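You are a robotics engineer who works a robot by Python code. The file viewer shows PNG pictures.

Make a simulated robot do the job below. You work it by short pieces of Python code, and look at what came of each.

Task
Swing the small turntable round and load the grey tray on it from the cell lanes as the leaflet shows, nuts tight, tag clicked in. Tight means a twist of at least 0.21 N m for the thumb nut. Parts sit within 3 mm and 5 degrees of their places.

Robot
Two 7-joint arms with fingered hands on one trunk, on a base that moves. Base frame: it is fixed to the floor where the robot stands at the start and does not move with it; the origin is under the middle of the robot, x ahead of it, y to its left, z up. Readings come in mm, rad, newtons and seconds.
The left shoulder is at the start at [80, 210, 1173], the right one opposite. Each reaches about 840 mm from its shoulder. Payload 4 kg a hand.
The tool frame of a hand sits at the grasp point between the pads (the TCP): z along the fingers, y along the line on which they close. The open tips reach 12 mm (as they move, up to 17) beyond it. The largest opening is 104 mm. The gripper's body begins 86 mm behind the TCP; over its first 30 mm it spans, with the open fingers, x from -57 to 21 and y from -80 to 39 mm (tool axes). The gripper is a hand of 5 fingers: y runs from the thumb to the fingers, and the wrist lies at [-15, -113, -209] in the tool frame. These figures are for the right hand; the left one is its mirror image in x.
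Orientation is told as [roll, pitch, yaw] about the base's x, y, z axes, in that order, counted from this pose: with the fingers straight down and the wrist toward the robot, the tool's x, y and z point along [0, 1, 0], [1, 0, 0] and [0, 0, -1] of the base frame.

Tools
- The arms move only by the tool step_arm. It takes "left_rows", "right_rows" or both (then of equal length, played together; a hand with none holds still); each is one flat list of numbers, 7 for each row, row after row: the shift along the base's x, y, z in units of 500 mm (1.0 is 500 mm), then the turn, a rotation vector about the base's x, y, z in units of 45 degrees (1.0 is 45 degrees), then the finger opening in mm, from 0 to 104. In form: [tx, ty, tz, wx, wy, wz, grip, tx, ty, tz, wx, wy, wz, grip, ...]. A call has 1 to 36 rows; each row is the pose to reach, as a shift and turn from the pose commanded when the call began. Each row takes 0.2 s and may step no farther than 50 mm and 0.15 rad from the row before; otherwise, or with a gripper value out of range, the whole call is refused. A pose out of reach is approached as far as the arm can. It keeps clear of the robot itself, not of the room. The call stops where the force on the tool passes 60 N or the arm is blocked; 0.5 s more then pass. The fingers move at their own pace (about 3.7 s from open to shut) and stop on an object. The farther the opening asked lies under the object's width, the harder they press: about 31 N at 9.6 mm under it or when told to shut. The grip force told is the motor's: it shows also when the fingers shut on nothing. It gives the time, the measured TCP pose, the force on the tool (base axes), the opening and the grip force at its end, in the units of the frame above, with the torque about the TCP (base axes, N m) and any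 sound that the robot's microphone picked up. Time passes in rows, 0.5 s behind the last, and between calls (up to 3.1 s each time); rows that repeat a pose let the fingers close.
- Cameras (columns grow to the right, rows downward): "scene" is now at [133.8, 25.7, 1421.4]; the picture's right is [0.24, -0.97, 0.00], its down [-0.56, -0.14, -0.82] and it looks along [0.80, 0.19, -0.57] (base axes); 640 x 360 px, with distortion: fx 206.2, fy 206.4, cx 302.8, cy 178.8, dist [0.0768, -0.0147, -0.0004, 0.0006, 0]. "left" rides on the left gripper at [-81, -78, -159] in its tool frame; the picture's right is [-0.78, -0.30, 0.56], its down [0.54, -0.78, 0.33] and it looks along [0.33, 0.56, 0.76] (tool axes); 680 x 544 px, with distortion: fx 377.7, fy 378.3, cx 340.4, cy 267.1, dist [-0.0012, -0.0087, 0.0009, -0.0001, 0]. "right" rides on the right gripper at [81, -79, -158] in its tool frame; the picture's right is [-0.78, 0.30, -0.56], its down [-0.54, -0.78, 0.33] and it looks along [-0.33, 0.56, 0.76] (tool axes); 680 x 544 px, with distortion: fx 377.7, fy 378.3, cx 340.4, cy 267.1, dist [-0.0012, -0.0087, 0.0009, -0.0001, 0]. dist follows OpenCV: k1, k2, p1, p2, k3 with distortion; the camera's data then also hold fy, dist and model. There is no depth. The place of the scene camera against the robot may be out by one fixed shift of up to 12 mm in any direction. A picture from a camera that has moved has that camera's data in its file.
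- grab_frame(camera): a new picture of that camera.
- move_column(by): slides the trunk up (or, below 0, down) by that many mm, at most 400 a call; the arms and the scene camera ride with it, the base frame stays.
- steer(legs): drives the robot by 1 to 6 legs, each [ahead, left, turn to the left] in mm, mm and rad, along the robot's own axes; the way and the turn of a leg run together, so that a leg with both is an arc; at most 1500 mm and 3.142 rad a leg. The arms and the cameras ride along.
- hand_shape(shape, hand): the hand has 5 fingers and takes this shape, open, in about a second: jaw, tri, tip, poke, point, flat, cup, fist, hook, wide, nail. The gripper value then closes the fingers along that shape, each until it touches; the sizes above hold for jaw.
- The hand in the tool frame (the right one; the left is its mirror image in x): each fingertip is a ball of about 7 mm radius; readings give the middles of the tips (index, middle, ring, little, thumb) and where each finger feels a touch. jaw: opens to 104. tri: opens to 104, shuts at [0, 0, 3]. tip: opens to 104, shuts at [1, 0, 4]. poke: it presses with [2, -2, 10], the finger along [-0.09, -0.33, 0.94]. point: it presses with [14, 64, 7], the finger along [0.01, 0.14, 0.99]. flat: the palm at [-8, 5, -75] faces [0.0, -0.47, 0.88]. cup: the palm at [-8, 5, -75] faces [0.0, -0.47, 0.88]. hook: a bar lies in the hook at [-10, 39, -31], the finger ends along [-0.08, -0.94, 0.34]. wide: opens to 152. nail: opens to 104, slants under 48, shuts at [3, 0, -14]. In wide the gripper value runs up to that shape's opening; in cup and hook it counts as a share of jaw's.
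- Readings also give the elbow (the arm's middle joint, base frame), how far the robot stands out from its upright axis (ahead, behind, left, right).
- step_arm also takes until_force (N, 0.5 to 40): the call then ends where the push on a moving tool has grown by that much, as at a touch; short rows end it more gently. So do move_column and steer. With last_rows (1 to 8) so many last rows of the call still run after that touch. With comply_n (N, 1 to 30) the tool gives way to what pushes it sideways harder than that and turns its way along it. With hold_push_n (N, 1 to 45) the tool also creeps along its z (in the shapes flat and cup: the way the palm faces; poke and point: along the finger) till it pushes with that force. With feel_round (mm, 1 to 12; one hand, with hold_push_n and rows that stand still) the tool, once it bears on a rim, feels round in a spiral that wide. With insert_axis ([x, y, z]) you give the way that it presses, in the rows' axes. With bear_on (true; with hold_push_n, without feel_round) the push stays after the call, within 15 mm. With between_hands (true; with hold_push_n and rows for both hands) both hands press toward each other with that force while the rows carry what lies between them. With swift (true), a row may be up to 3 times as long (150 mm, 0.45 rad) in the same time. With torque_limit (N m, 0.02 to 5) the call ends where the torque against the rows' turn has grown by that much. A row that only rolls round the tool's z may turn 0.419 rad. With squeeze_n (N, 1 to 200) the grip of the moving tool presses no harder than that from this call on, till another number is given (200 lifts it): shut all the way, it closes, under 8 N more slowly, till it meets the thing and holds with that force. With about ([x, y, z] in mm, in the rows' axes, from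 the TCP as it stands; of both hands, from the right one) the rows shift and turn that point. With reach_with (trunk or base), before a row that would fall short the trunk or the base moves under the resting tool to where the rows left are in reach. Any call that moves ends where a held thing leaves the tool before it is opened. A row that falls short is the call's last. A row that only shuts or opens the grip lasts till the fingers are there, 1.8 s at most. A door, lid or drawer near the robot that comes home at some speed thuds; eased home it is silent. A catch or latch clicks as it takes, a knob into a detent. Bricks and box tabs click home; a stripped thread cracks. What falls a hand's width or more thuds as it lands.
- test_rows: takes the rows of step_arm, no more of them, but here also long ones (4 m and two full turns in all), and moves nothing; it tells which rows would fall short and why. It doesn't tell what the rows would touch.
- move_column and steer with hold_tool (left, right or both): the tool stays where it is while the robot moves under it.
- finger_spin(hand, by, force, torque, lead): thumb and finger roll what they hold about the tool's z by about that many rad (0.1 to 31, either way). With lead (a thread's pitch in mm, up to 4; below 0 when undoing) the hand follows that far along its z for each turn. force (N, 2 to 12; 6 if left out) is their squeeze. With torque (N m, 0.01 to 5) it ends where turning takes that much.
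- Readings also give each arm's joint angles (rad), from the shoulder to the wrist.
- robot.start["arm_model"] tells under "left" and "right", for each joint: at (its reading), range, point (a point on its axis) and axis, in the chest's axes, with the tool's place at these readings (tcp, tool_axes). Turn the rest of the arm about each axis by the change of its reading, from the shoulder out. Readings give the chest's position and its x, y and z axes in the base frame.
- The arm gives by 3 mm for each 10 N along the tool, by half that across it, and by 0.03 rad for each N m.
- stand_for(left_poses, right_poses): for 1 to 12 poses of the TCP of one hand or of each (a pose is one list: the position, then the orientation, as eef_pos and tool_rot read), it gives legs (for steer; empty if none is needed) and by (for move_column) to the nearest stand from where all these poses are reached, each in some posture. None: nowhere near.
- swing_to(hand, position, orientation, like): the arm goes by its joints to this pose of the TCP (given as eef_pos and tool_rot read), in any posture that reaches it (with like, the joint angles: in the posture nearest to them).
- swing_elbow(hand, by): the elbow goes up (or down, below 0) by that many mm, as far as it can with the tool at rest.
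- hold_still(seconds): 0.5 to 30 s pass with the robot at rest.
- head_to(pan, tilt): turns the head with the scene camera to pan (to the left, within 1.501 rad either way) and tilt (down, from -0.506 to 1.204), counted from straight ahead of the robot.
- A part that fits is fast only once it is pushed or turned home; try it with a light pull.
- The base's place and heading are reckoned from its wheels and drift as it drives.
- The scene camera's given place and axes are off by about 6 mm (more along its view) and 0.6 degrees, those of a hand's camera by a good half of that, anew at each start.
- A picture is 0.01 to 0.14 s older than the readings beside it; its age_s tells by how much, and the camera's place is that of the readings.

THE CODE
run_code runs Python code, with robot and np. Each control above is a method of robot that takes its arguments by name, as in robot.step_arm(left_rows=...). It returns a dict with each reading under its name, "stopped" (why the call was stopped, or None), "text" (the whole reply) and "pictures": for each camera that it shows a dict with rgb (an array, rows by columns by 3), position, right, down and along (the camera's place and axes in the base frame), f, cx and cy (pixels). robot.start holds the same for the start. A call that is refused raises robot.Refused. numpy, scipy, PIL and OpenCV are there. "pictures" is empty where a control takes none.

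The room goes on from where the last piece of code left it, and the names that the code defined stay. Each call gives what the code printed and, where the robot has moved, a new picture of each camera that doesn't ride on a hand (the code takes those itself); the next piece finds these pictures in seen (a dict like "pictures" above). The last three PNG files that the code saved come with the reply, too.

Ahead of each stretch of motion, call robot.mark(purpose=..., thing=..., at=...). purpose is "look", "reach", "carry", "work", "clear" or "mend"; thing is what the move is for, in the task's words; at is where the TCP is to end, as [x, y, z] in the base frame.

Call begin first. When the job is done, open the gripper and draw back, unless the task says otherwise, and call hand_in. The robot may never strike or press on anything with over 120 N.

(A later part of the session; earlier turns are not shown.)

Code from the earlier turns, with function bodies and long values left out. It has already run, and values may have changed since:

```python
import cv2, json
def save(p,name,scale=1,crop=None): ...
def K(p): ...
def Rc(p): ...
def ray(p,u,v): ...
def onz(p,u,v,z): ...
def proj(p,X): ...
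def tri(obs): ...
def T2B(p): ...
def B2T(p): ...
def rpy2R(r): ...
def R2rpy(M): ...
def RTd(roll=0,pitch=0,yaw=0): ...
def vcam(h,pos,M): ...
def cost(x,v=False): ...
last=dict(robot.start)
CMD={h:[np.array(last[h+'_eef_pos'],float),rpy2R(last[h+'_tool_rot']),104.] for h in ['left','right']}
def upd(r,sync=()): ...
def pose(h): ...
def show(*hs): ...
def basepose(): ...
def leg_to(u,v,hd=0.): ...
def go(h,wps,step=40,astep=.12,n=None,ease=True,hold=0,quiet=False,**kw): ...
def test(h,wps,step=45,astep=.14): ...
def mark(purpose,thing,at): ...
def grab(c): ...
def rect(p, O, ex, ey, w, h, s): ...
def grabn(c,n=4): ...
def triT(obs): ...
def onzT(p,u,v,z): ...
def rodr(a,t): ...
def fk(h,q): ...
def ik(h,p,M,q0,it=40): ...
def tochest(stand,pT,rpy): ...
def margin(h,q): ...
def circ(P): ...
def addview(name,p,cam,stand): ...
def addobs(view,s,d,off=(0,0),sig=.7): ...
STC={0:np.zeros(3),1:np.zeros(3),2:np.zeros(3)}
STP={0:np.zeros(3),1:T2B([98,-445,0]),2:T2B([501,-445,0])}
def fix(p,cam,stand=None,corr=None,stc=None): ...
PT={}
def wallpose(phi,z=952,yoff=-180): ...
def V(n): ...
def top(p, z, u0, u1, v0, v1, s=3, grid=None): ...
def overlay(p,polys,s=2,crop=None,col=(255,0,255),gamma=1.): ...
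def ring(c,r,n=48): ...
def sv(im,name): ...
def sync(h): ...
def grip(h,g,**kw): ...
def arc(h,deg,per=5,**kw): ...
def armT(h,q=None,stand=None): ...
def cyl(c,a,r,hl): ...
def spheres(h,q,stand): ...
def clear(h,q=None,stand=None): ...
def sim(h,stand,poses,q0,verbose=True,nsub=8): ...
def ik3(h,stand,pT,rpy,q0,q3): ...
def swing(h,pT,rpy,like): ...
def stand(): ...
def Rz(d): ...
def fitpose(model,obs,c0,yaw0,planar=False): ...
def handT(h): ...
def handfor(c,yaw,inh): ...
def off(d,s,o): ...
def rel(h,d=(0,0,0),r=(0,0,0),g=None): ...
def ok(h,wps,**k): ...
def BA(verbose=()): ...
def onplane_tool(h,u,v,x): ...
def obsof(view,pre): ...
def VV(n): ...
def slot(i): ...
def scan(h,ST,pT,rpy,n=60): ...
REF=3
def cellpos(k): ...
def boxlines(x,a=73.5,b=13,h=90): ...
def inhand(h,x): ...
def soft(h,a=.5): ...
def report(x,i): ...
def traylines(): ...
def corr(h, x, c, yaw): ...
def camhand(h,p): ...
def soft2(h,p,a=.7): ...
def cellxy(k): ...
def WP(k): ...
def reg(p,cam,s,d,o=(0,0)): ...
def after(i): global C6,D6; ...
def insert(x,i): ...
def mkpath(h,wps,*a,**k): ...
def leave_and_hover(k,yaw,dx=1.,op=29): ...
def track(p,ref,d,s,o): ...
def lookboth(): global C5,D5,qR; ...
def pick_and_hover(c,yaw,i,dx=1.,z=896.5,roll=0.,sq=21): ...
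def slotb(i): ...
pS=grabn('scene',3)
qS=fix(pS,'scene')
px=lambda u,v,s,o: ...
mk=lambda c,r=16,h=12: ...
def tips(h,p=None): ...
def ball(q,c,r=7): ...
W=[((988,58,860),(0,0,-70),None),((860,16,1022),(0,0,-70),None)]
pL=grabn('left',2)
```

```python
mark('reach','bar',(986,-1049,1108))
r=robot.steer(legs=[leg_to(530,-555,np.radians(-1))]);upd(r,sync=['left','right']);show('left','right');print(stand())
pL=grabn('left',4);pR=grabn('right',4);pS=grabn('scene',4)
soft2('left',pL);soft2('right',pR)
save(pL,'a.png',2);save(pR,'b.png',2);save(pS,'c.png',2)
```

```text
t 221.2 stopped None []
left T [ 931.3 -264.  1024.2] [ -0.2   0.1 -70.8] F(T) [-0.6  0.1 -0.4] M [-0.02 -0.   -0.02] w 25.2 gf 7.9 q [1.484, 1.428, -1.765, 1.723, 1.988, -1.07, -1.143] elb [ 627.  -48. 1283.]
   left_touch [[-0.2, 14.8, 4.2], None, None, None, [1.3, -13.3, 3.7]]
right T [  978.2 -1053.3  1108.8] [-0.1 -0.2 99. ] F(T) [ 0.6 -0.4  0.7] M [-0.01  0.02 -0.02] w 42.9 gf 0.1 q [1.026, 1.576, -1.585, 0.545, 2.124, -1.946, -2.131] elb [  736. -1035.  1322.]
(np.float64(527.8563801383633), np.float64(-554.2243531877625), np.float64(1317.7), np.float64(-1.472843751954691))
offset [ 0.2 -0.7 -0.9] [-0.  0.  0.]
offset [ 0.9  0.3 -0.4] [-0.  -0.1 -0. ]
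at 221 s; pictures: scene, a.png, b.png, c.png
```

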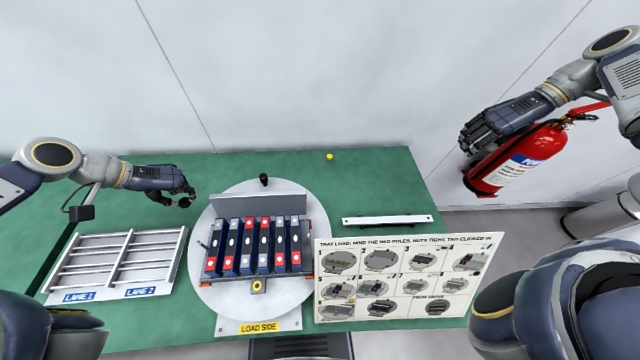

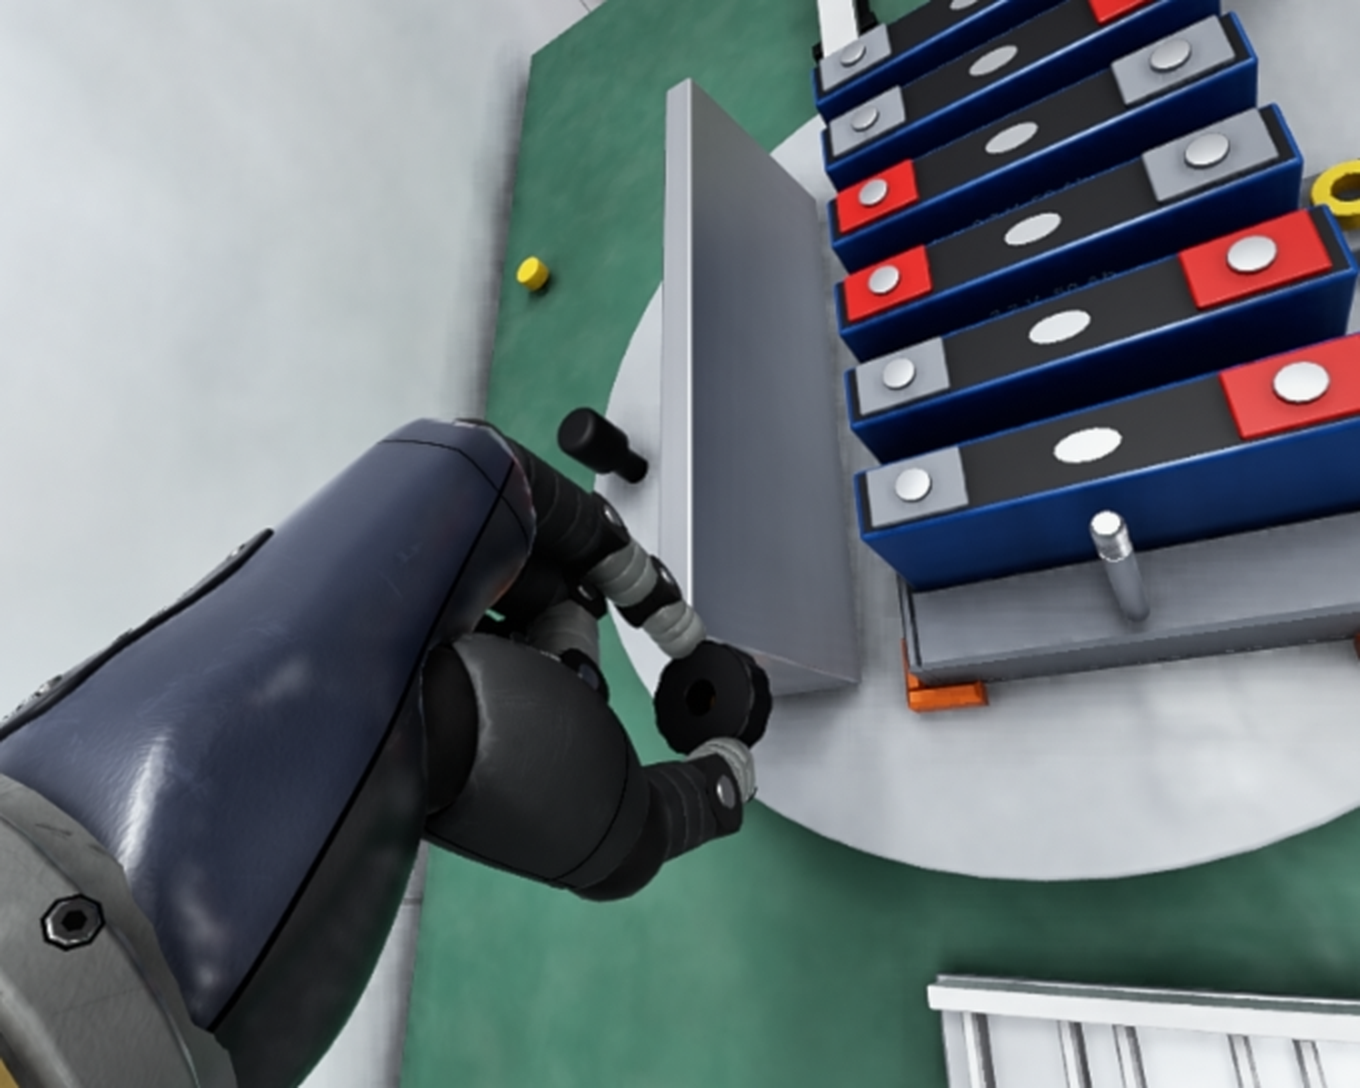

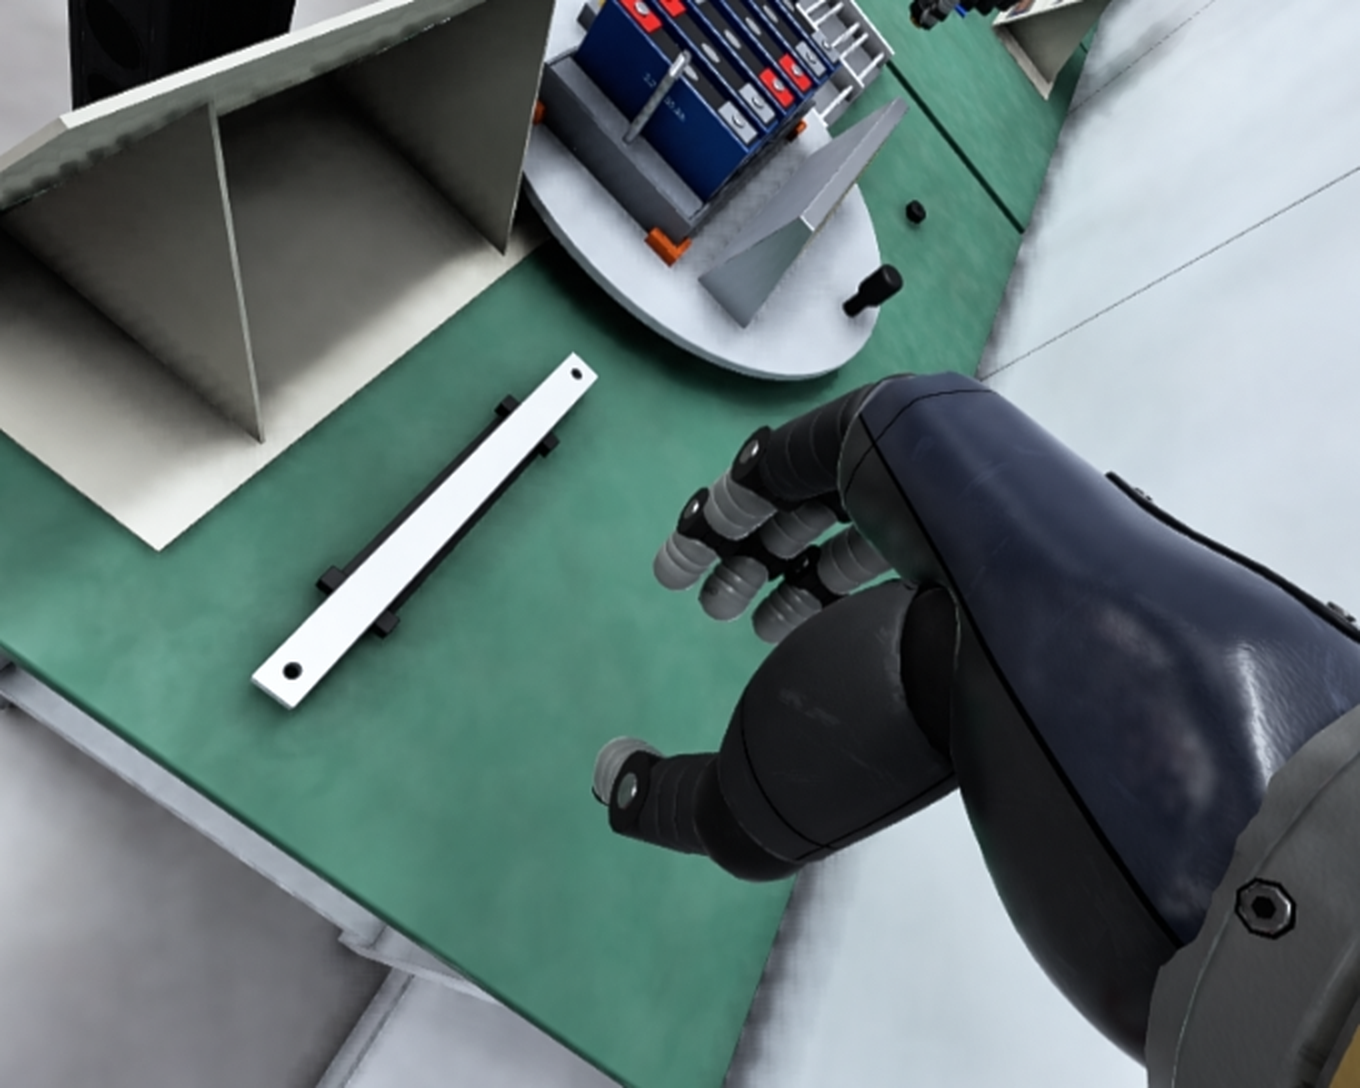

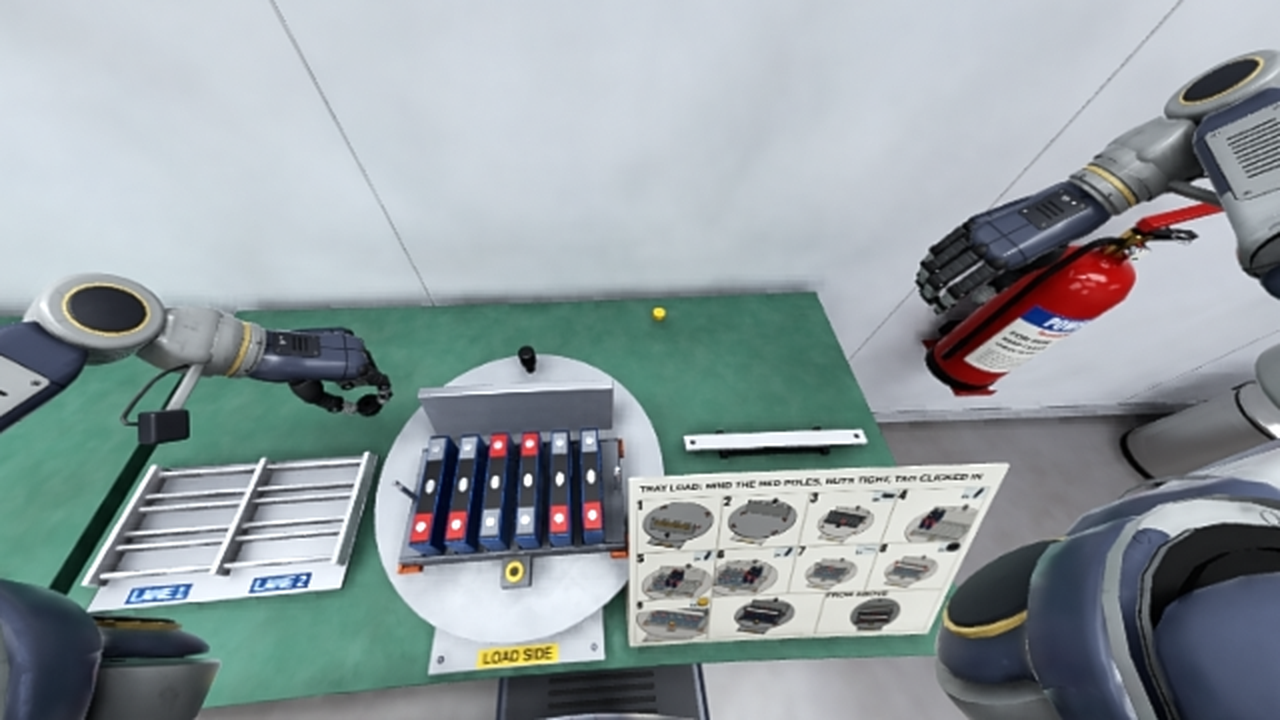

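```python
qL=fix(pL,'left');qR=fix(pR,'right');qS=fix(pS,'scene')
def lab(q,keys,s=2,crop=None,gamma=1.):
    im=overlay(q,[],s,crop,gamma=gamma);o=np.array(crop[:2]) if crop else np.zeros(2)
    for k in keys:
        X=T2B(PT[k])
        if (X-q['position'])@q['along']<20:continue
        uv=(proj(q,X[None])[0]-o+.5)*s-.5
        if 0<=uv[0]<im.shape[1] and 0<=uv[1]<im.shape[0]:
            a=tuple(int(round(x)) for x in uv);cv2.drawMarker(im,a,(255,0,255),cv2.MARKER_CROSS,7,1);cv2.putText(im,k,(a[0]+6,a[1]-6),0,.42,(255,255,0),1)
    return im
print({k:v.round(0).tolist() for k,v in PT.items()})
keys=[k for k in PT]
sv(lab(qL,keys),'a.png');sv(lab(qR,keys),'b.png');sv(lab(qS,keys,4,(170,140,520,350)),'c.png')
```

```text
{'bFL': [628.0, -326.0, 809.0], 'scL': [642.0, -340.0, 812.0], 'nut1': [1107.0, -84.0, 815.0], 'tag': [1230.0, -728.0, 817.0], 'lfTR': [780.0, -1022.0, 1067.0], 'lfTL': [786.0, -602.0, 1068.0], 'lnFR': [741.0, -179.0, 809.0], 'lnFL': [747.0, 153.0, 810.0], 'v23': [911.0, -97.0, 903.0], 'v22': [857.0, -96.0, 902.0], 'v21': [802.0, -95.0, 902.0], 'v13': [915.0, 66.0, 901.0], 'v12': [860.0, 66.0, 902.0], 'v11': [805.0, 67.0, 903.0], 'tBL': [1301.0, 190.0, 800.0], 'bFR': [624.0, -564.0, 810.0], 'scR': [639.0, -550.0, 812.0], 'wBL': [763.0, -299.0, 860.0], 'yTL': [779.0, -328.0, 951.0], 'yBL': [771.0, -328.0, 917.0], 'yTR': [775.0, -566.0, 952.0], 'tBR': [1281.0, -1104.0, 803.0], 'trBL': [1155.0, -724.0, 842.0], 'wTL': [784.0, -299.0, 968.0], 'wTR': [779.0, -595.0, 968.0], 'stL': [1076.0, -730.0, 924.0], 'wTLb': [798.0, -299.0, 967.0], 'wBR': [757.0, -596.0, 861.0], 'yBR': [767.0, -567.0, 917.0], 'wTRb': [793.0, -596.0, 968.0], 'knob': [686.0, -445.0, 916.0], 'lfBL': [636.0, -599.0, 810.0], 'lfBR': [630.0, -1021.0, 809.0], 'sock': [1174.0, -878.0, 832.0],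 'nut2': [1035.0, 125.0, 813.0], 'trFL': [997.0, -718.0, 837.0], 'trFR': [990.0, -1028.0, 844.0], 'stR': [1071.0, -1023.0, 926.0], 'trBR': [1149.0, -1034.0, 841.0], 'wBLb': [819.0, -299.0, 856.0], 'hL': [919.0, -744.0, 827.0], 'hR': [914.0, -1037.0, 826.0], 'r1a': [1149.0, -784.0, 840.0], 'r1b': [1149.0, -796.0, 842.0], 'r2a': [1149.0, -828.0, 840.0], 'r2b': [1148.0, -840.0, 842.0], 'r3a': [1147.0, -872.0, 841.0], 'r3b': [1146.0, -884.0, 843.0], 'r4a': [1147.0, -916.0, 841.0], 'r4b': [1146.0, -928.0, 842.0], 'r5a': [1146.0, -961.0, 841.0], 'r5b': [1145.0, -972.0, 842.0], 'r2c': [999.0, -825.0, 842.0], 'r2d': [998.0, -838.0, 840.0], 'g21': [800.0, -147.0, 907.0], 'g22': [856.0, -148.0, 907.0], 'g23': [910.0, -149.0, 907.0], 'p21': [803.0, -42.0, 907.0], 'p22': [858.0, -43.0, 907.0], 'g13': [913.0, 12.0, 907.0], 'g12': [859.0, 15.0, 906.0], 'p23': [913.0, -45.0, 907.0], 'g11': [804.0, 16.0, 906.0], 'p13': [915.0, 117.0, 907.0], 'TstL': [826.0, -593.0, 981.0], 'TtrBL': [746.0, -603.0, 897.0], 'TtrFL': [906.0, -603.0, 897.0], 'TtrFR': [912.0, -294.0, 897.0], 'TtrBR': [752.0, -291.0, 896.0], 'TstR': [833.0, -304.0, 979.0], 'Tr1c': [902.0, -545.0, 897.0], 'Tr1d': [902.0, -532.0, 899.0], 'Tsock': [728.0, -446.0, 889.0], 'p11': [810.0, 124.0, 898.0], 'Tr1a': [754.0, -541.0, 898.0], 'Tr1b': [753.0, -528.0, 897.0], 'Tr4b': [755.0, -395.0, 901.0], 'Tr4a': [757.0, -413.0, 891.0], 'Tr3b': [755.0, -440.0, 899.0], 'Tr3a': [754.0, -447.0, 906.0], 'c4v': [828.0, -470.0, 959.0], 'c4p': [776.0, -469.0, 963.0], 'c4g': [879.0, -471.0, 963.0], 'c5v': [827.0, -514.0, 959.0], 'c5p': [775.0, -513.0, 963.0], 'c5g': [878.0, -515.0, 963.0]}
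at 221 s; pictures: a.png, b.png, c.png
```

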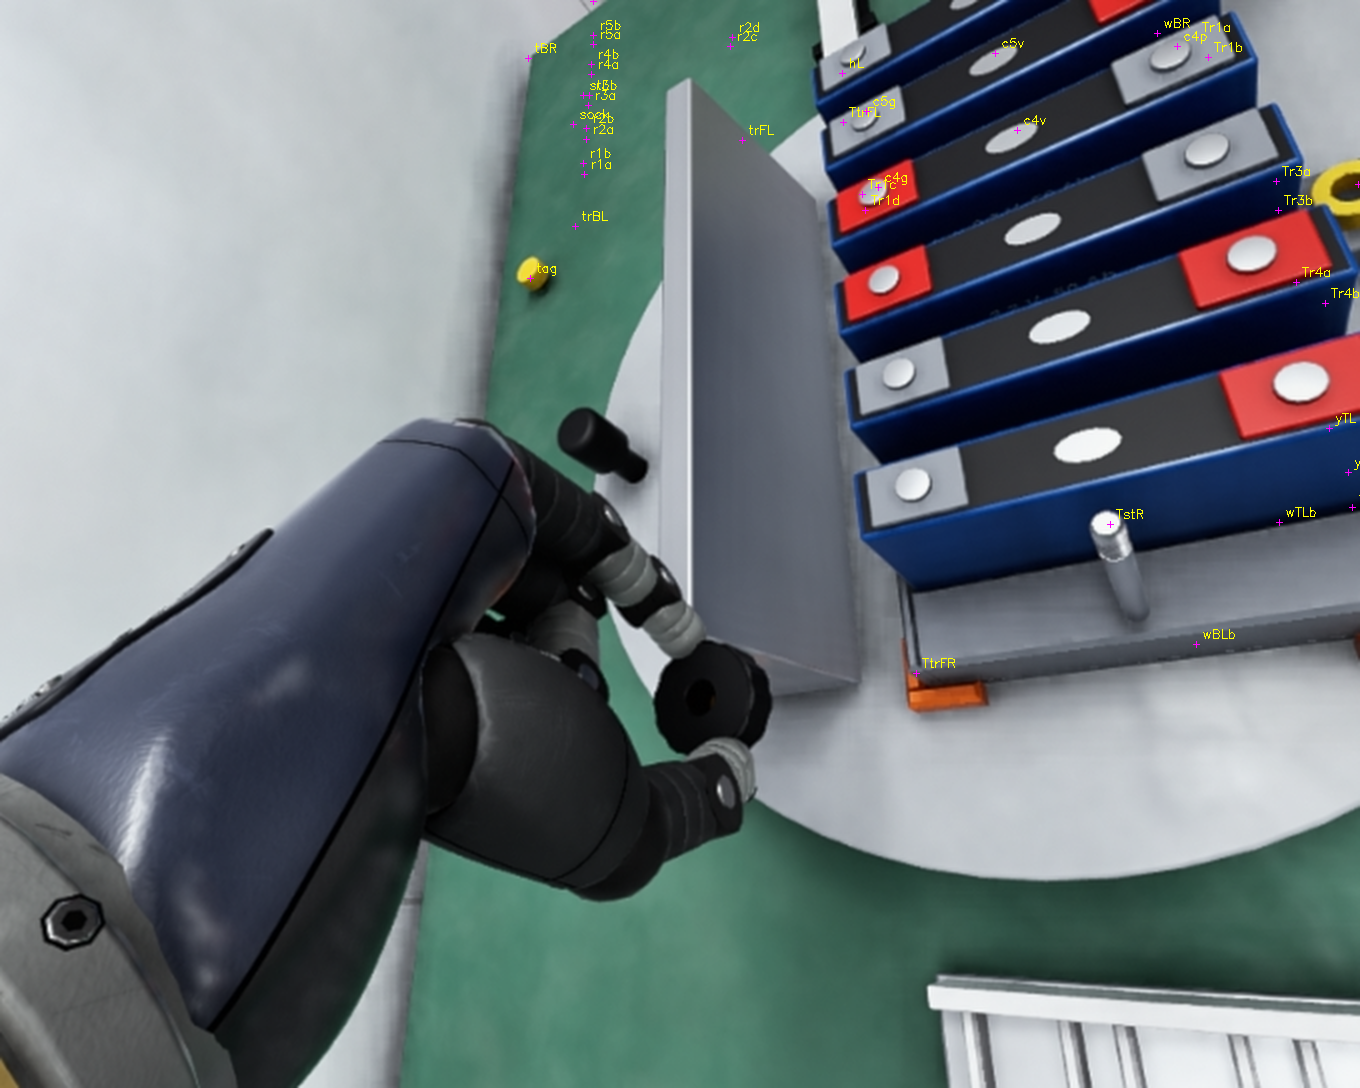

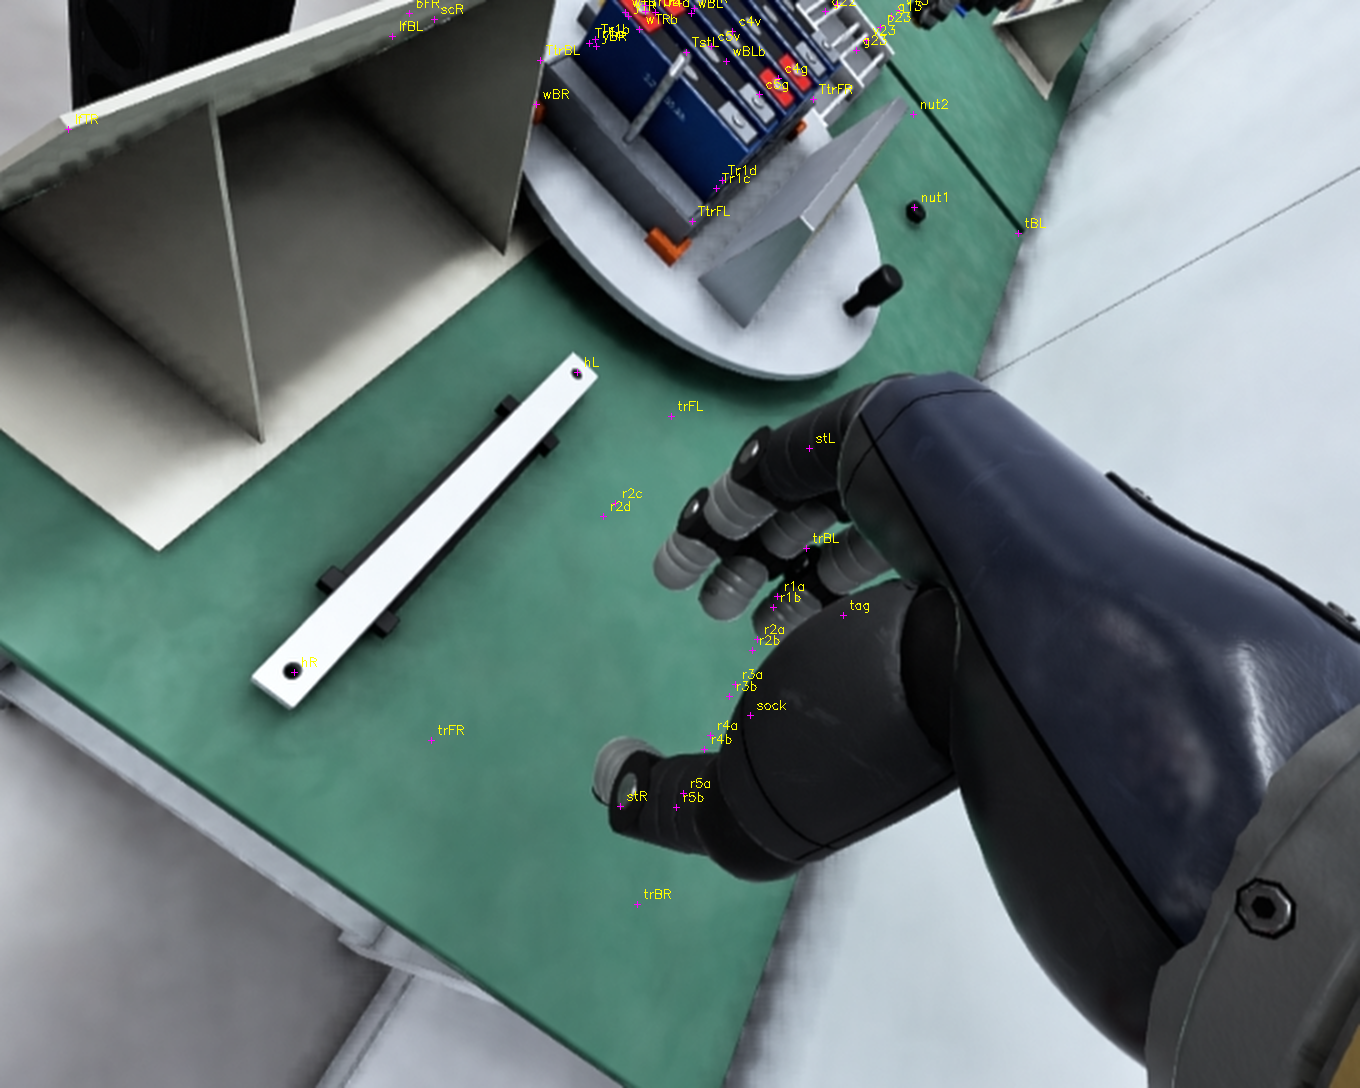

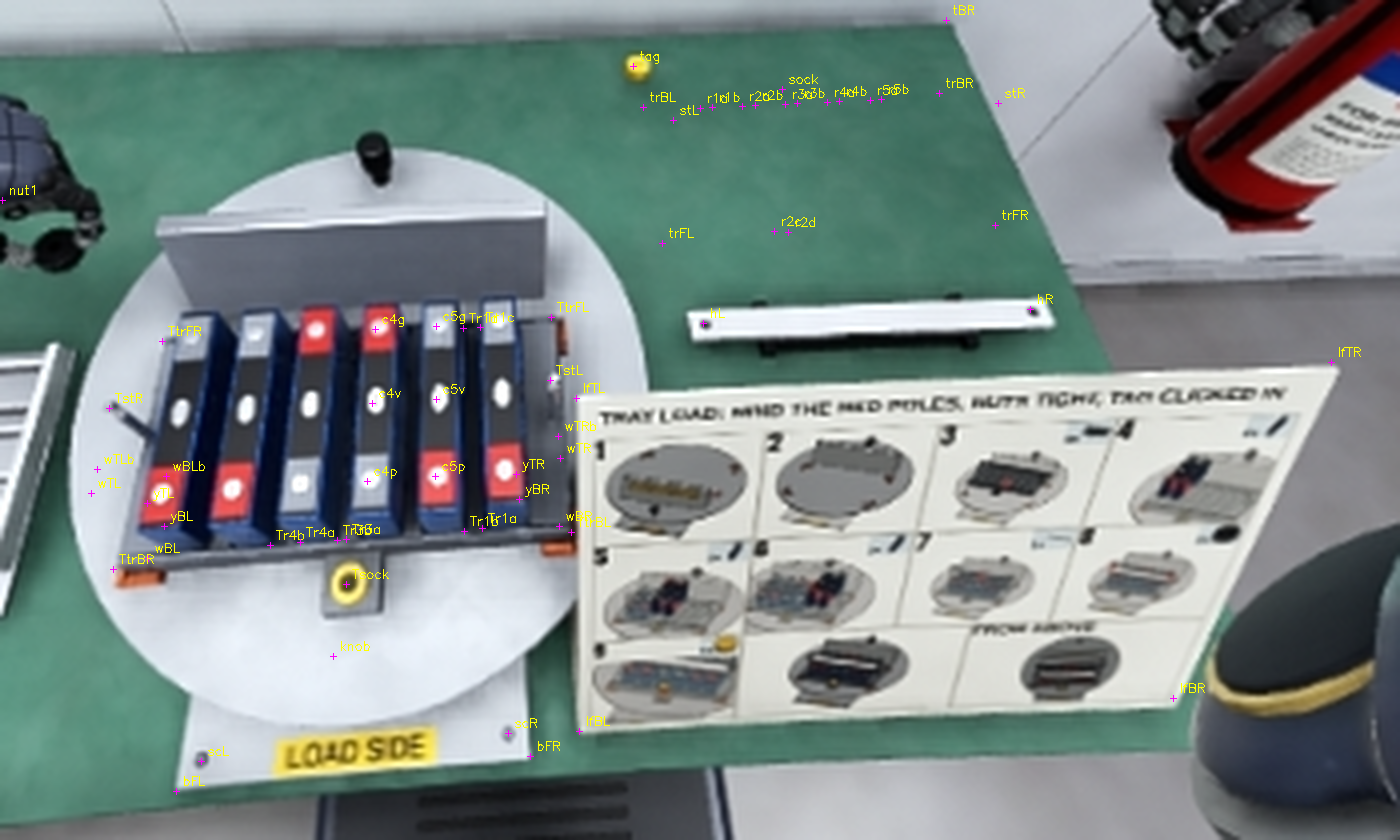

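```python
def cent(p,u,v,r=10,s=2,o=(0,0),dark=False,up=6):
    u,v=px(u,v,s,o);x0,y0=int(round(u))-r,int(round(v))-r
    g=np.pad(p['rgb'].astype(np.float32).min(2),r+2,mode='edge')[y0+r+2:y0+3*r+3,x0+r+2:x0+3*r+3]
    g=cv2.resize(g,None,fx=up,fy=up,interpolation=cv2.INTER_LINEAR)
    if dark:g=255-g
    c=(int((v-y0+.5)*up),int((u-x0+.5)*up));hi=np.median(g[c[0]-up:c[0]+up,c[1]-up:c[1]+up]);lo=np.median(np.r_[g[0],g[-1],g[:,0],g[:,-1]])
    n,L=cv2.connectedComponents((g>(hi+lo)/2).astype(np.uint8));yy,xx=np.nonzero(L==L[c])
    a,b=(xx.mean()+.5)/up-.5+x0,(yy.mean()+.5)/up-.5+y0
    return (round((a-o[0]+.5)*s-.5,1),round((b-o[1]+.5)*s-.5,1))
old={k:v.copy() for k,v in PT.items()}
STC[4]=np.zeros(3);STP[4]=T2B([*basepose()[:2],0]);REF=4
addview('L4a',pL,'left',4);addview('R4a',pR,'right',4);addview('S4a',pS,'scene',4)
dL={'c1v':cent(pL,1087,444,20),'c2v':cent(pL,1059,326,19),'c3v':cent(pL,1032,228,18),'c4v':cent(pL,1011,137,16),'c5v':cent(pL,993,60,15),'c4g':(873,190),'c4p':(1170,53),'c5g':(864,116),'c1g':(912,483),'TstR':(1106,524),'tag':(532,274),'TtrFR':(914,675)};print(dL)
addobs('L4a',2,dL)
dR={'hL':cent(pR,576.5,373.5,5,dark=True),'hR':cent(pR,292,670.5,7,dark=True),'TstL':(684,56),'TtrFL':(690,224),'nut1':(916,212)};print(dR)
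addobs('R4a',2,dR)
o=(170,140)
dS={k:cent(pS,*uv,5,4,o) for k,uv in {'c1v':(180,411),'c2v':(246,408),'c3v':(310,404),'c4v':(376,401),'c5v':(439,397),'c6v':(501,392)}.items()}
dS.update({'TstR':(113,408),'TstL':(554,381),'Tsock':(348,583),'hL':(705,324),'hR':(1033,312),'scL':(202,758),'scR':(508,733),'tag':(637,66),'lfTR':(1337,366),'lfTL':(578,397)});print(dS)
addobs('S4a',4,dS,o)
addobs('N2',2,{'c1g':(716,50),'tag':(510,103),'scL':(1258,33),'TtrFR':(733,209),'TtrBR':(1022,74)})
BA(('Tst','Tsock','h','tag','nut1','c','lfT','Ttr'));print(STC[3])
```

```text
{'c1v': (np.float64(1087.2), np.float64(444.8)), 'c2v': (np.float64(1059.2), np.float64(326.6)), 'c3v': (np.float64(1032.3), np.float64(228.6)), 'c4v': (np.float64(1011.1), np.float64(137.5)), 'c5v': (np.float64(992.9), np.float64(60.1)), 'c4g': (873, 190), 'c4p': (1170, 53), 'c5g': (864, 116), 'c1g': (912, 483), 'TstR': (1106, 524), 'tag': (532, 274), 'TtrFR': (914, 675)}
{'hL': (np.float64(576.2), np.float64(373.5)), 'hR': (np.float64(292.0), np.float64(670.5)), 'TstL': (684, 56), 'TtrFL': (690, 224), 'nut1': (916, 212)}
{'c1v': (np.float64(179.7), np.float64(412.2)), 'c2v': (np.float64(246.0), np.float64(408.8)), 'c3v': (np.float64(309.8), np.float64(403.9)), 'c4v': (np.float64(375.6), np.float64(400.0)), 'c5v': (np.float64(439.2), np.float64(397.5)), 'c6v': (np.float64(501.6), np.float64(392.6)), 'TstR': (113, 408), 'TstL': (554, 381), 'Tsock': (348, 583), 'hL': (705, 324), 'hR': (1033, 312), 'scL': (202, 758), 'scR': (508, 733), 'tag': (637, 66), 'lfTR': (1337, 366), 'lfTL': (578, 397)}
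scene [ 2.4  1.9  1.1 -2.   6.7 -1.5] +- [1.  1.4 1.3 1.6 1.3 1. ]
left [-2.7 -5.4 -1.8  2.5 -2.3 -4.6] +- [0.9 0.6 1.1 1.  1.  0.9]
right [ 0.6  2.6  0.2 -0.6  6.  -4.2] +- [0.9 0.7 1.1 1.1 0.9 0.9]
nut1 [1109.   -84.6  814.4] [1.  0.9 1.7]
tag [1229.1 -729.6  816.7] [0.9 0.9 1.6]
lfTR [  778.4 -1022.3  1066.7] [1.1 1.  1.5]
lfTL [ 785.9 -602.  1066.8] [0.7 0.8 1.4]
hL [ 918.8 -744.2  826.4] [0.7 0.8 1.5]
hR [  911.7 -1036.5   825.5] [0.9 0.8 1.6]
TstL [ 826.3 -594.3  980.9] [0.6 0.8 1.4]
TtrBL [ 746.5 -602.5  896.3] [0.7 0.8 1.5]
TtrFL [ 906.1 -604.2  896.4] [0.7 0.8 1.5]
TtrFR [ 912.3 -294.7  896.9] [0.7 0.8 1.6]
TtrBR [ 752.8 -291.1  895.8] [0.7 0.8 1.6]
TstR [ 834.2 -304.1  978.9] [0.6 0.7 1.5]
Tsock [ 729.  -445.8  888.9] [0.7 0.8 1.7]
c1v [ 833.7 -339.3  956.2] [0.7 1.3 2.7]
c2v [ 832.2 -383.4  956.1] [0.7 1.5 2.5]
c3v [ 831.8 -426.3  955.9] [0.7 1.7 2.4]
c4v [ 830.2 -471.3  955.9] [0.8 1.8 2.3]
c5v [ 828.5 -515.2  955.6] [0.8 1.9 2.2]
c1g [ 885.6 -341.5  959.1] [0.8 1.3 2.1]
rms 0.77 big [('A1', 'lfTL', [0.0, -3.5]), ('B5', 'lnFL', [-3.9, -0.0]), ('B8', 'v22', [-3.0, -0.1]), ('B8', 'TstR', [3.8, -1.0]), ('C5', 'TtrBR', [-5.6, -0.0]), ('C5', 'TtrFR', [1.9, 5.2]), ('N2', 'TtrFR', [-0.1, 4.2]), ('P2L', 'wTL', [3.0, 0.3])]
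[ 0.425  1.669 -4.232]
at 221 s; pictures: none, as the robot has not moved
```

```python
qR=VV('R4a')
BC=(PT['hL']+PT['hR'])/2;BY=np.degrees(np.arctan2(-(PT['hL'][0]-PT['hR'][0]),PT['hL'][1]-PT['hR'][1]));print(BC,BY)
def barpoly(c,R_,w=13,l=161,t=6):
    P_=np.array([[w,l,0],[w,-l,0],[-w,-l,0],[-w,l,0],[w,l,0.]])
    return [c+P_@R_.T,c+(P_-[0,0,t])@R_.T]+[c+ring([0,s*146,0],5)@R_.T for s in(1,-1)]
sv(overlay(qR,[],6,(110,165,310,365),gamma=.55),'a.png');sv(overlay(qR,barpoly(BC,Rz(BY)),12,(115,270,215,365),gamma=.55),'b.png')
sv(overlay(VV('L4a'),[],12,(390,0,460,50),gamma=.55),'c.png')
```

```text
[ 915.238 -890.346  825.949] -1.3991355774967134
at 221 s; pictures: a.png, b.png, c.png
```

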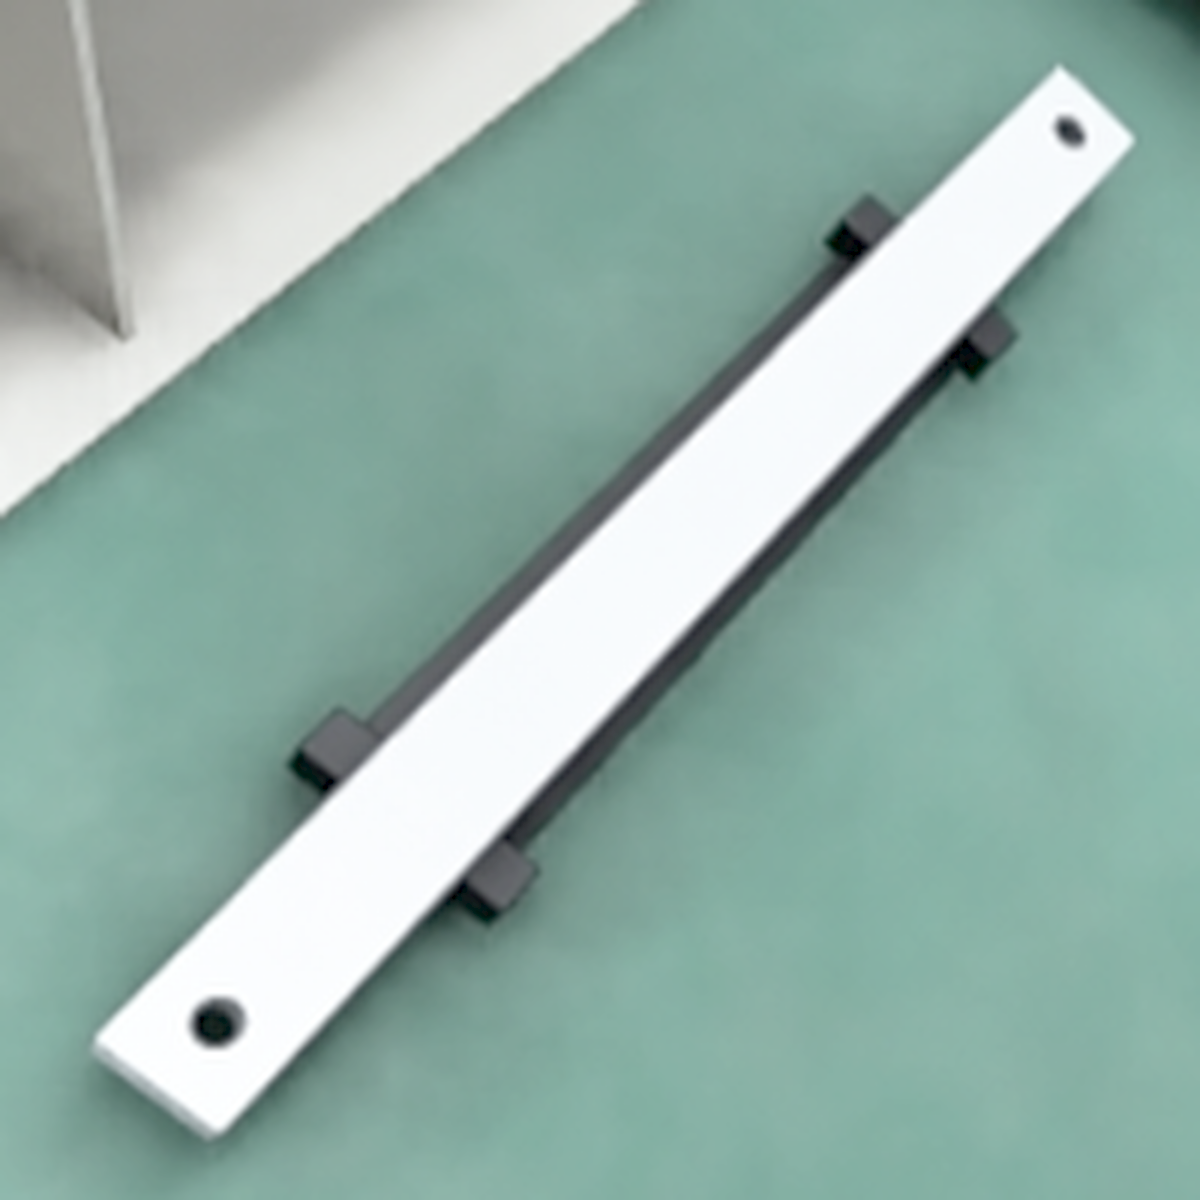

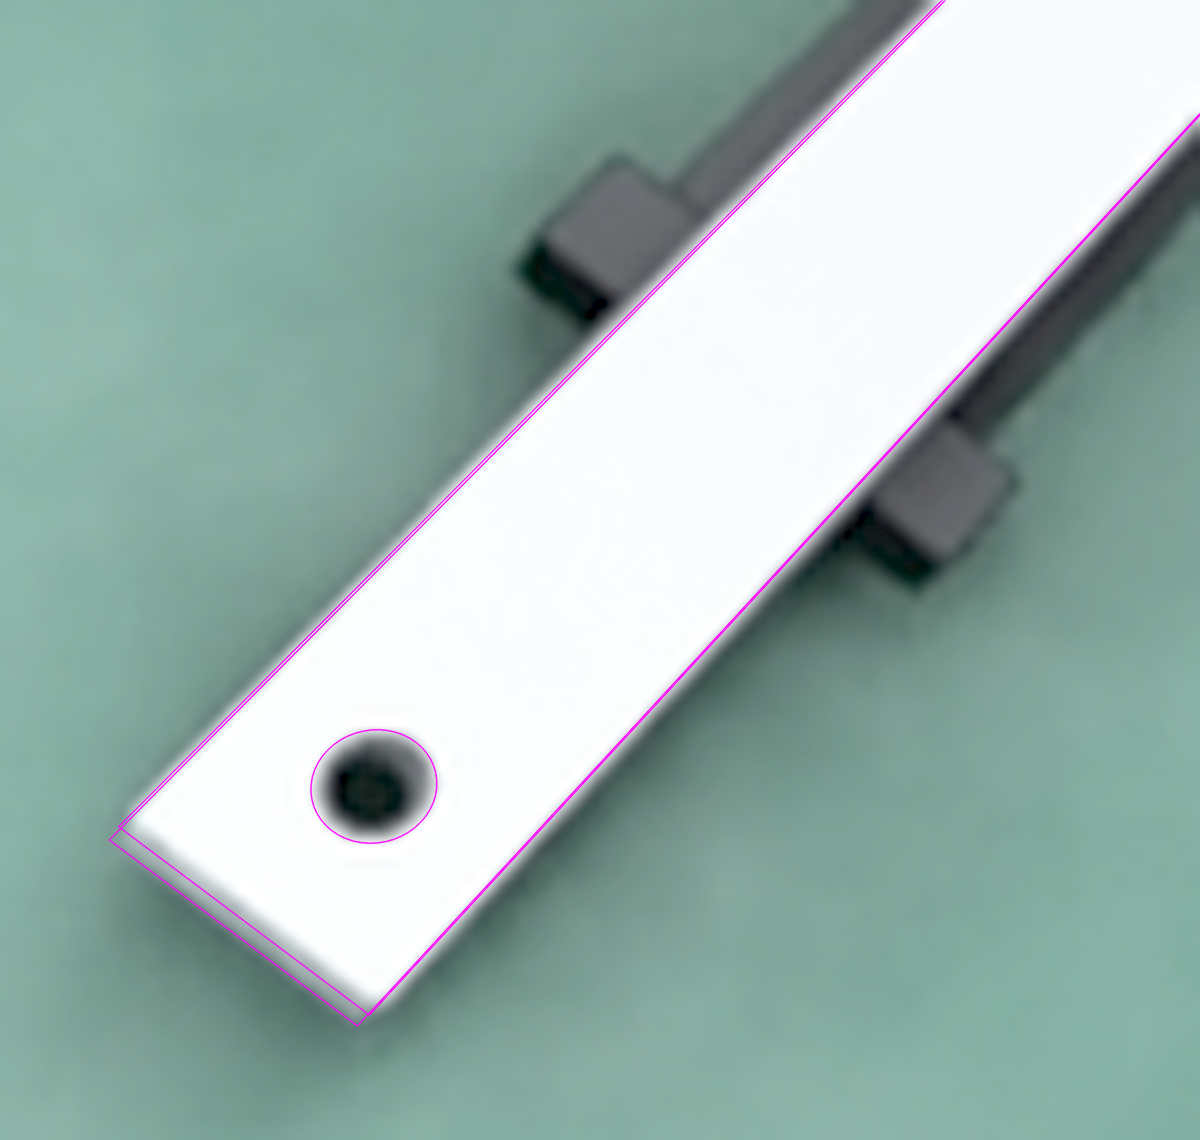

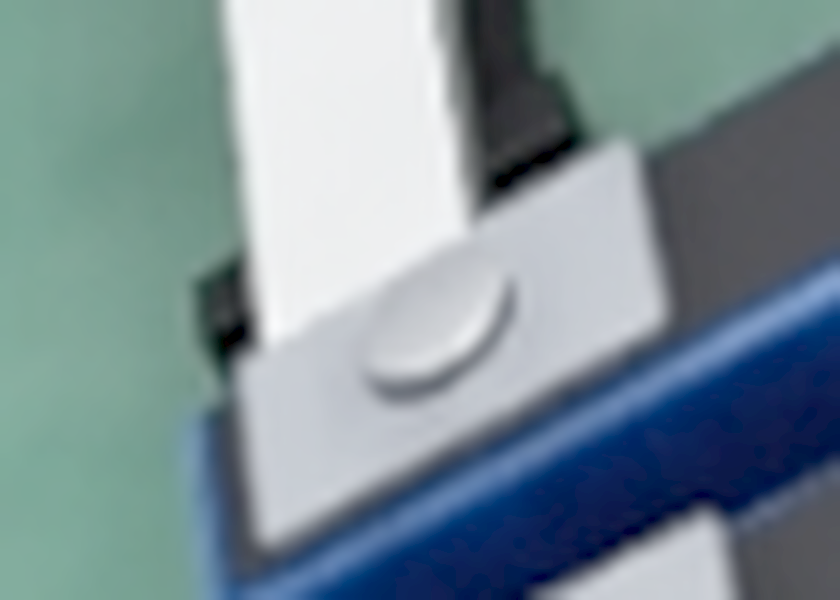

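```python
YB=180+BY
mark('reach','bar',(BC[0],BC[1],826.5))
r=robot.hand_shape(shape='tri',hand='right');upd(r);CMD['right'][2]=104;print(last['right_fingertips'],last['right_width'])
W=[((950,-935,1000),(0,0,150),60),((917,-892,905),(0,0,YB-1),42),((BC[0],BC[1],852),(0,0,YB),42)]
sim('right',stand(),W,last['right_joint angles'])
test('right',W+[((BC[0],BC[1],826),None,None)])
```

```text
[[8.9, 58.1, 3.3], [-9.3, 57.3, 2.7], [-24.6, -6.8, -52.6], [-37.2, -8.6, -55.9], [-0.2, -58.9, 2.5]] 96.5
[ 950 -935 1000] [  0   0 150] err 0.000 m 0.12 [ 0.9   1.42 -1.75  0.97  1.9  -1.88 -2.54] elb [  765. -1017.  1277.] wr [1056. -979. 1209.] (129, 'hand')
[ 917 -892  905] [  0.   0. 178.] err 0.000 m 0.22 [ 0.82  1.28 -1.92  1.12  1.68 -1.74 -2.78] elb [ 781. -995. 1238.] wr [1031. -882. 1114.] (100, 'elbow')
[ 915. -890.  852.] [  0.   0. 179.] err 0.000 m 0.16 [ 0.76  1.18 -1.96  0.99  1.63 -1.66 -2.85] elb [ 788. -978. 1210.] wr [1029. -878. 1061.] (74, 'elbow')
13 every row is in reach
right fingertips at the last pose, as now bent (base frame): [[1080.0, -609.0, 824.0], [1076.0, -592.0, 823.0], [1135.0, -559.0, 881.0], [1134.0, -547.0, 885.0], [1193.0, -568.0, 826.0]]
at 222 s; pictures: scene
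```

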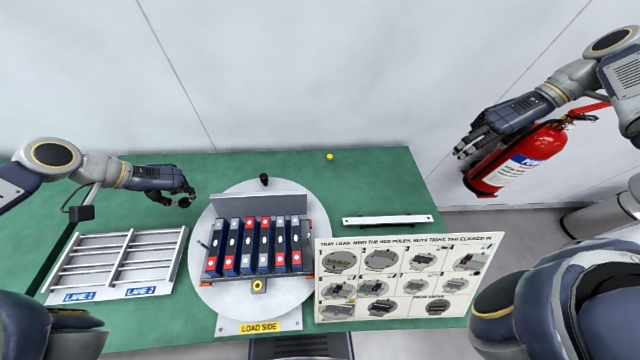

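```python
W=[((950,-935,1000),(0,0,150),66),((BC[0]+1,BC[1]-1,895),(0,0,YB),42)]
go('right',W,n=14);print(clear('right'))
pR=grabn('right',3);qR=fix(pR,'right');addview('R4b',pR,'right',4)
sv(overlay(qR,barpoly(BC,Rz(BY),l=160),2),'a.png');print(last['right_fingertips'])
```

```text
t 226.7 stopped None []
right T [ 915.5 -890.7  896. ] [  0.    0.2 178.6] F(T) [ 0.  -0.3  0. ] M [-0.01 -0.02 -0.03] w 40.9 gf 0.1 q [0.827, 1.262, -1.93, 1.122, 1.656, -1.723, -2.791] elb [ 778. -993. 1233.]
(96, 'elbow')
[[9.1, 27.6, 4.2], [-9.0, 28.0, 3.9], [-24.8, -6.9, -55.1], [-35.8, -8.1, -60.3], [0.5, -29.9, 3.0]]
at 227 s; pictures: scene, a.png
```

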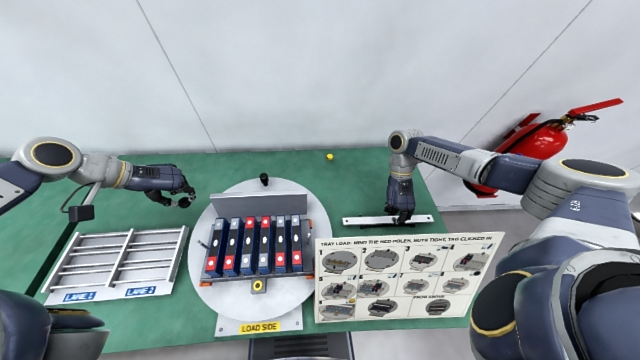

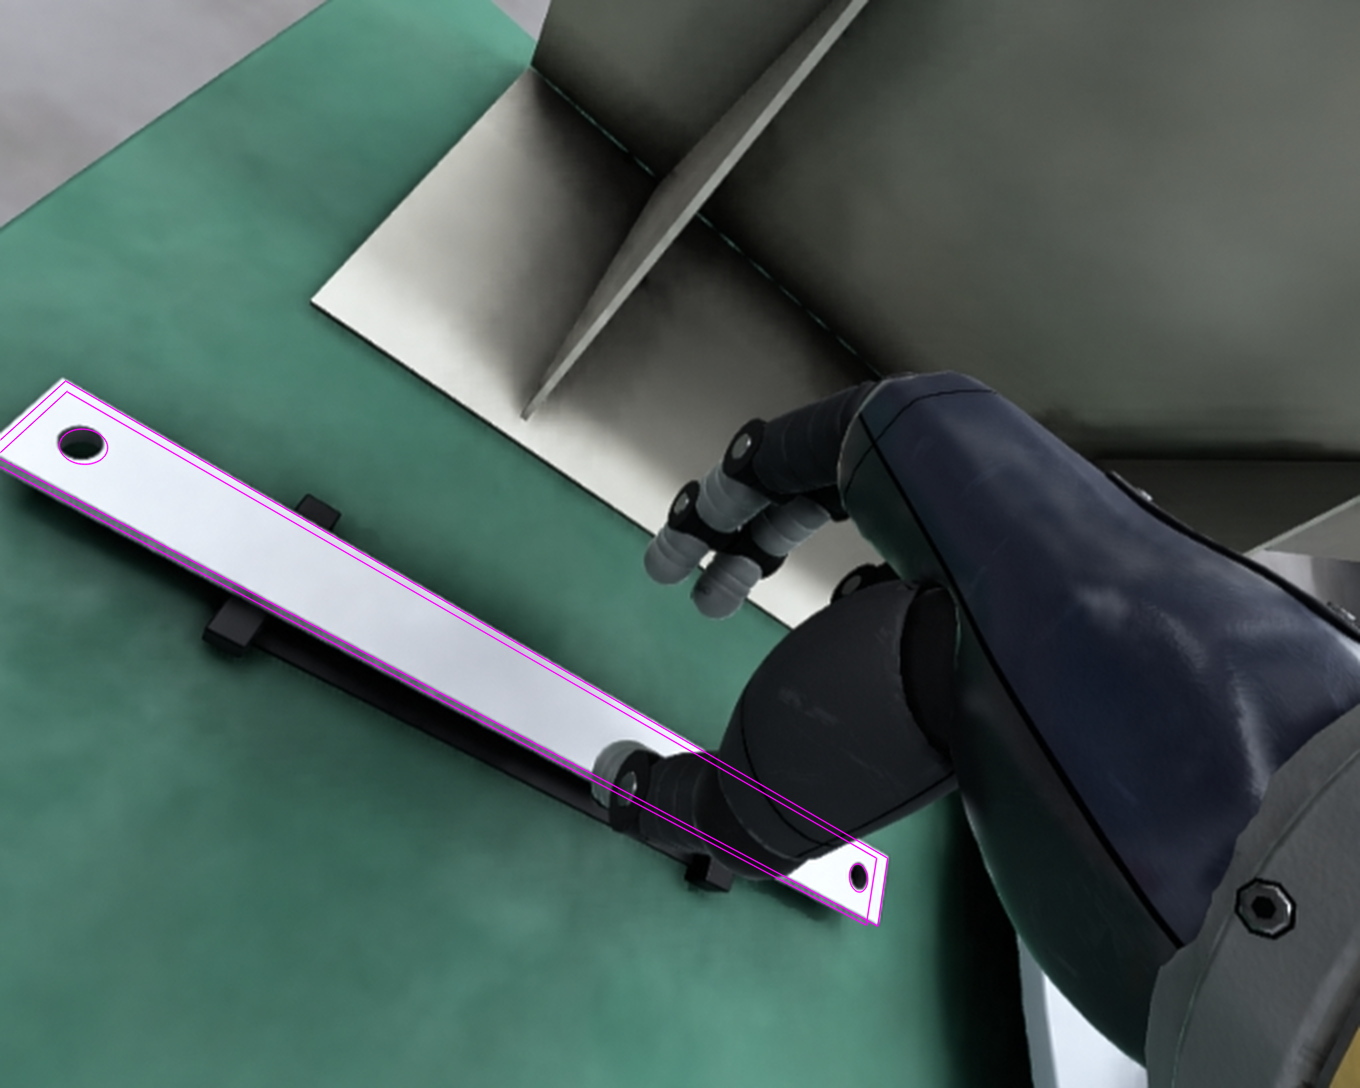

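```python
a=overlay(qR,barpoly(BC,Rz(BY),l=160),12,(0,185,80,265),gamma=.7);b=overlay(qR,barpoly(BC,Rz(BY),l=160),16,(405,410,455,470),gamma=.7)
sv(np.hstack([a,b]),'b.png')
G=np.array([BC[0],BC[1],826.5])
go('right',[((BC[0],BC[1],838),(0,0,YB),None)],n=5)
go('right',[(G,None,None)],n=3,until_force=4);print(clear('right'))
pR=grabn('right',3);qR=fix(pR,'right');addview('R4c',pR,'right',4);print(camhand('right',pR)[0])
tp=tips('right',pR)
sv(overlay(qR,barpoly(BC,Rz(BY),l=160)+[ball(qR,tp[i]) for i in(0,1,4)],2),'a.png')
```

```text
t 228.2 stopped None []
right T [ 914.6 -890.4  838. ] [  0.    0.2 178.6] F(T) [-0.2  0.2 -0.5] M [-0.01  0.01  0.01] w 40.9 gf 0.2 q [0.764, 1.152, -1.972, 0.963, 1.611, -1.63, -2.861] elb [ 786. -974. 1204.]
t 229.3 stopped None []
right T [ 914.4 -891.1  827. ] [  0.1   0.2 178.5] F(T) [ 0.1  0.1 -1. ] M [0.02 0.02 0.01] w 40.9 gf 0.0 q [0.747, 1.127, -1.972, 0.922, 1.6, -1.614, -2.88] elb [ 785. -970. 1198.]
(61, 'elbow')
[ 914.395 -890.178  826.672]
at 229 s; pictures: scene, b.png, a.png
```

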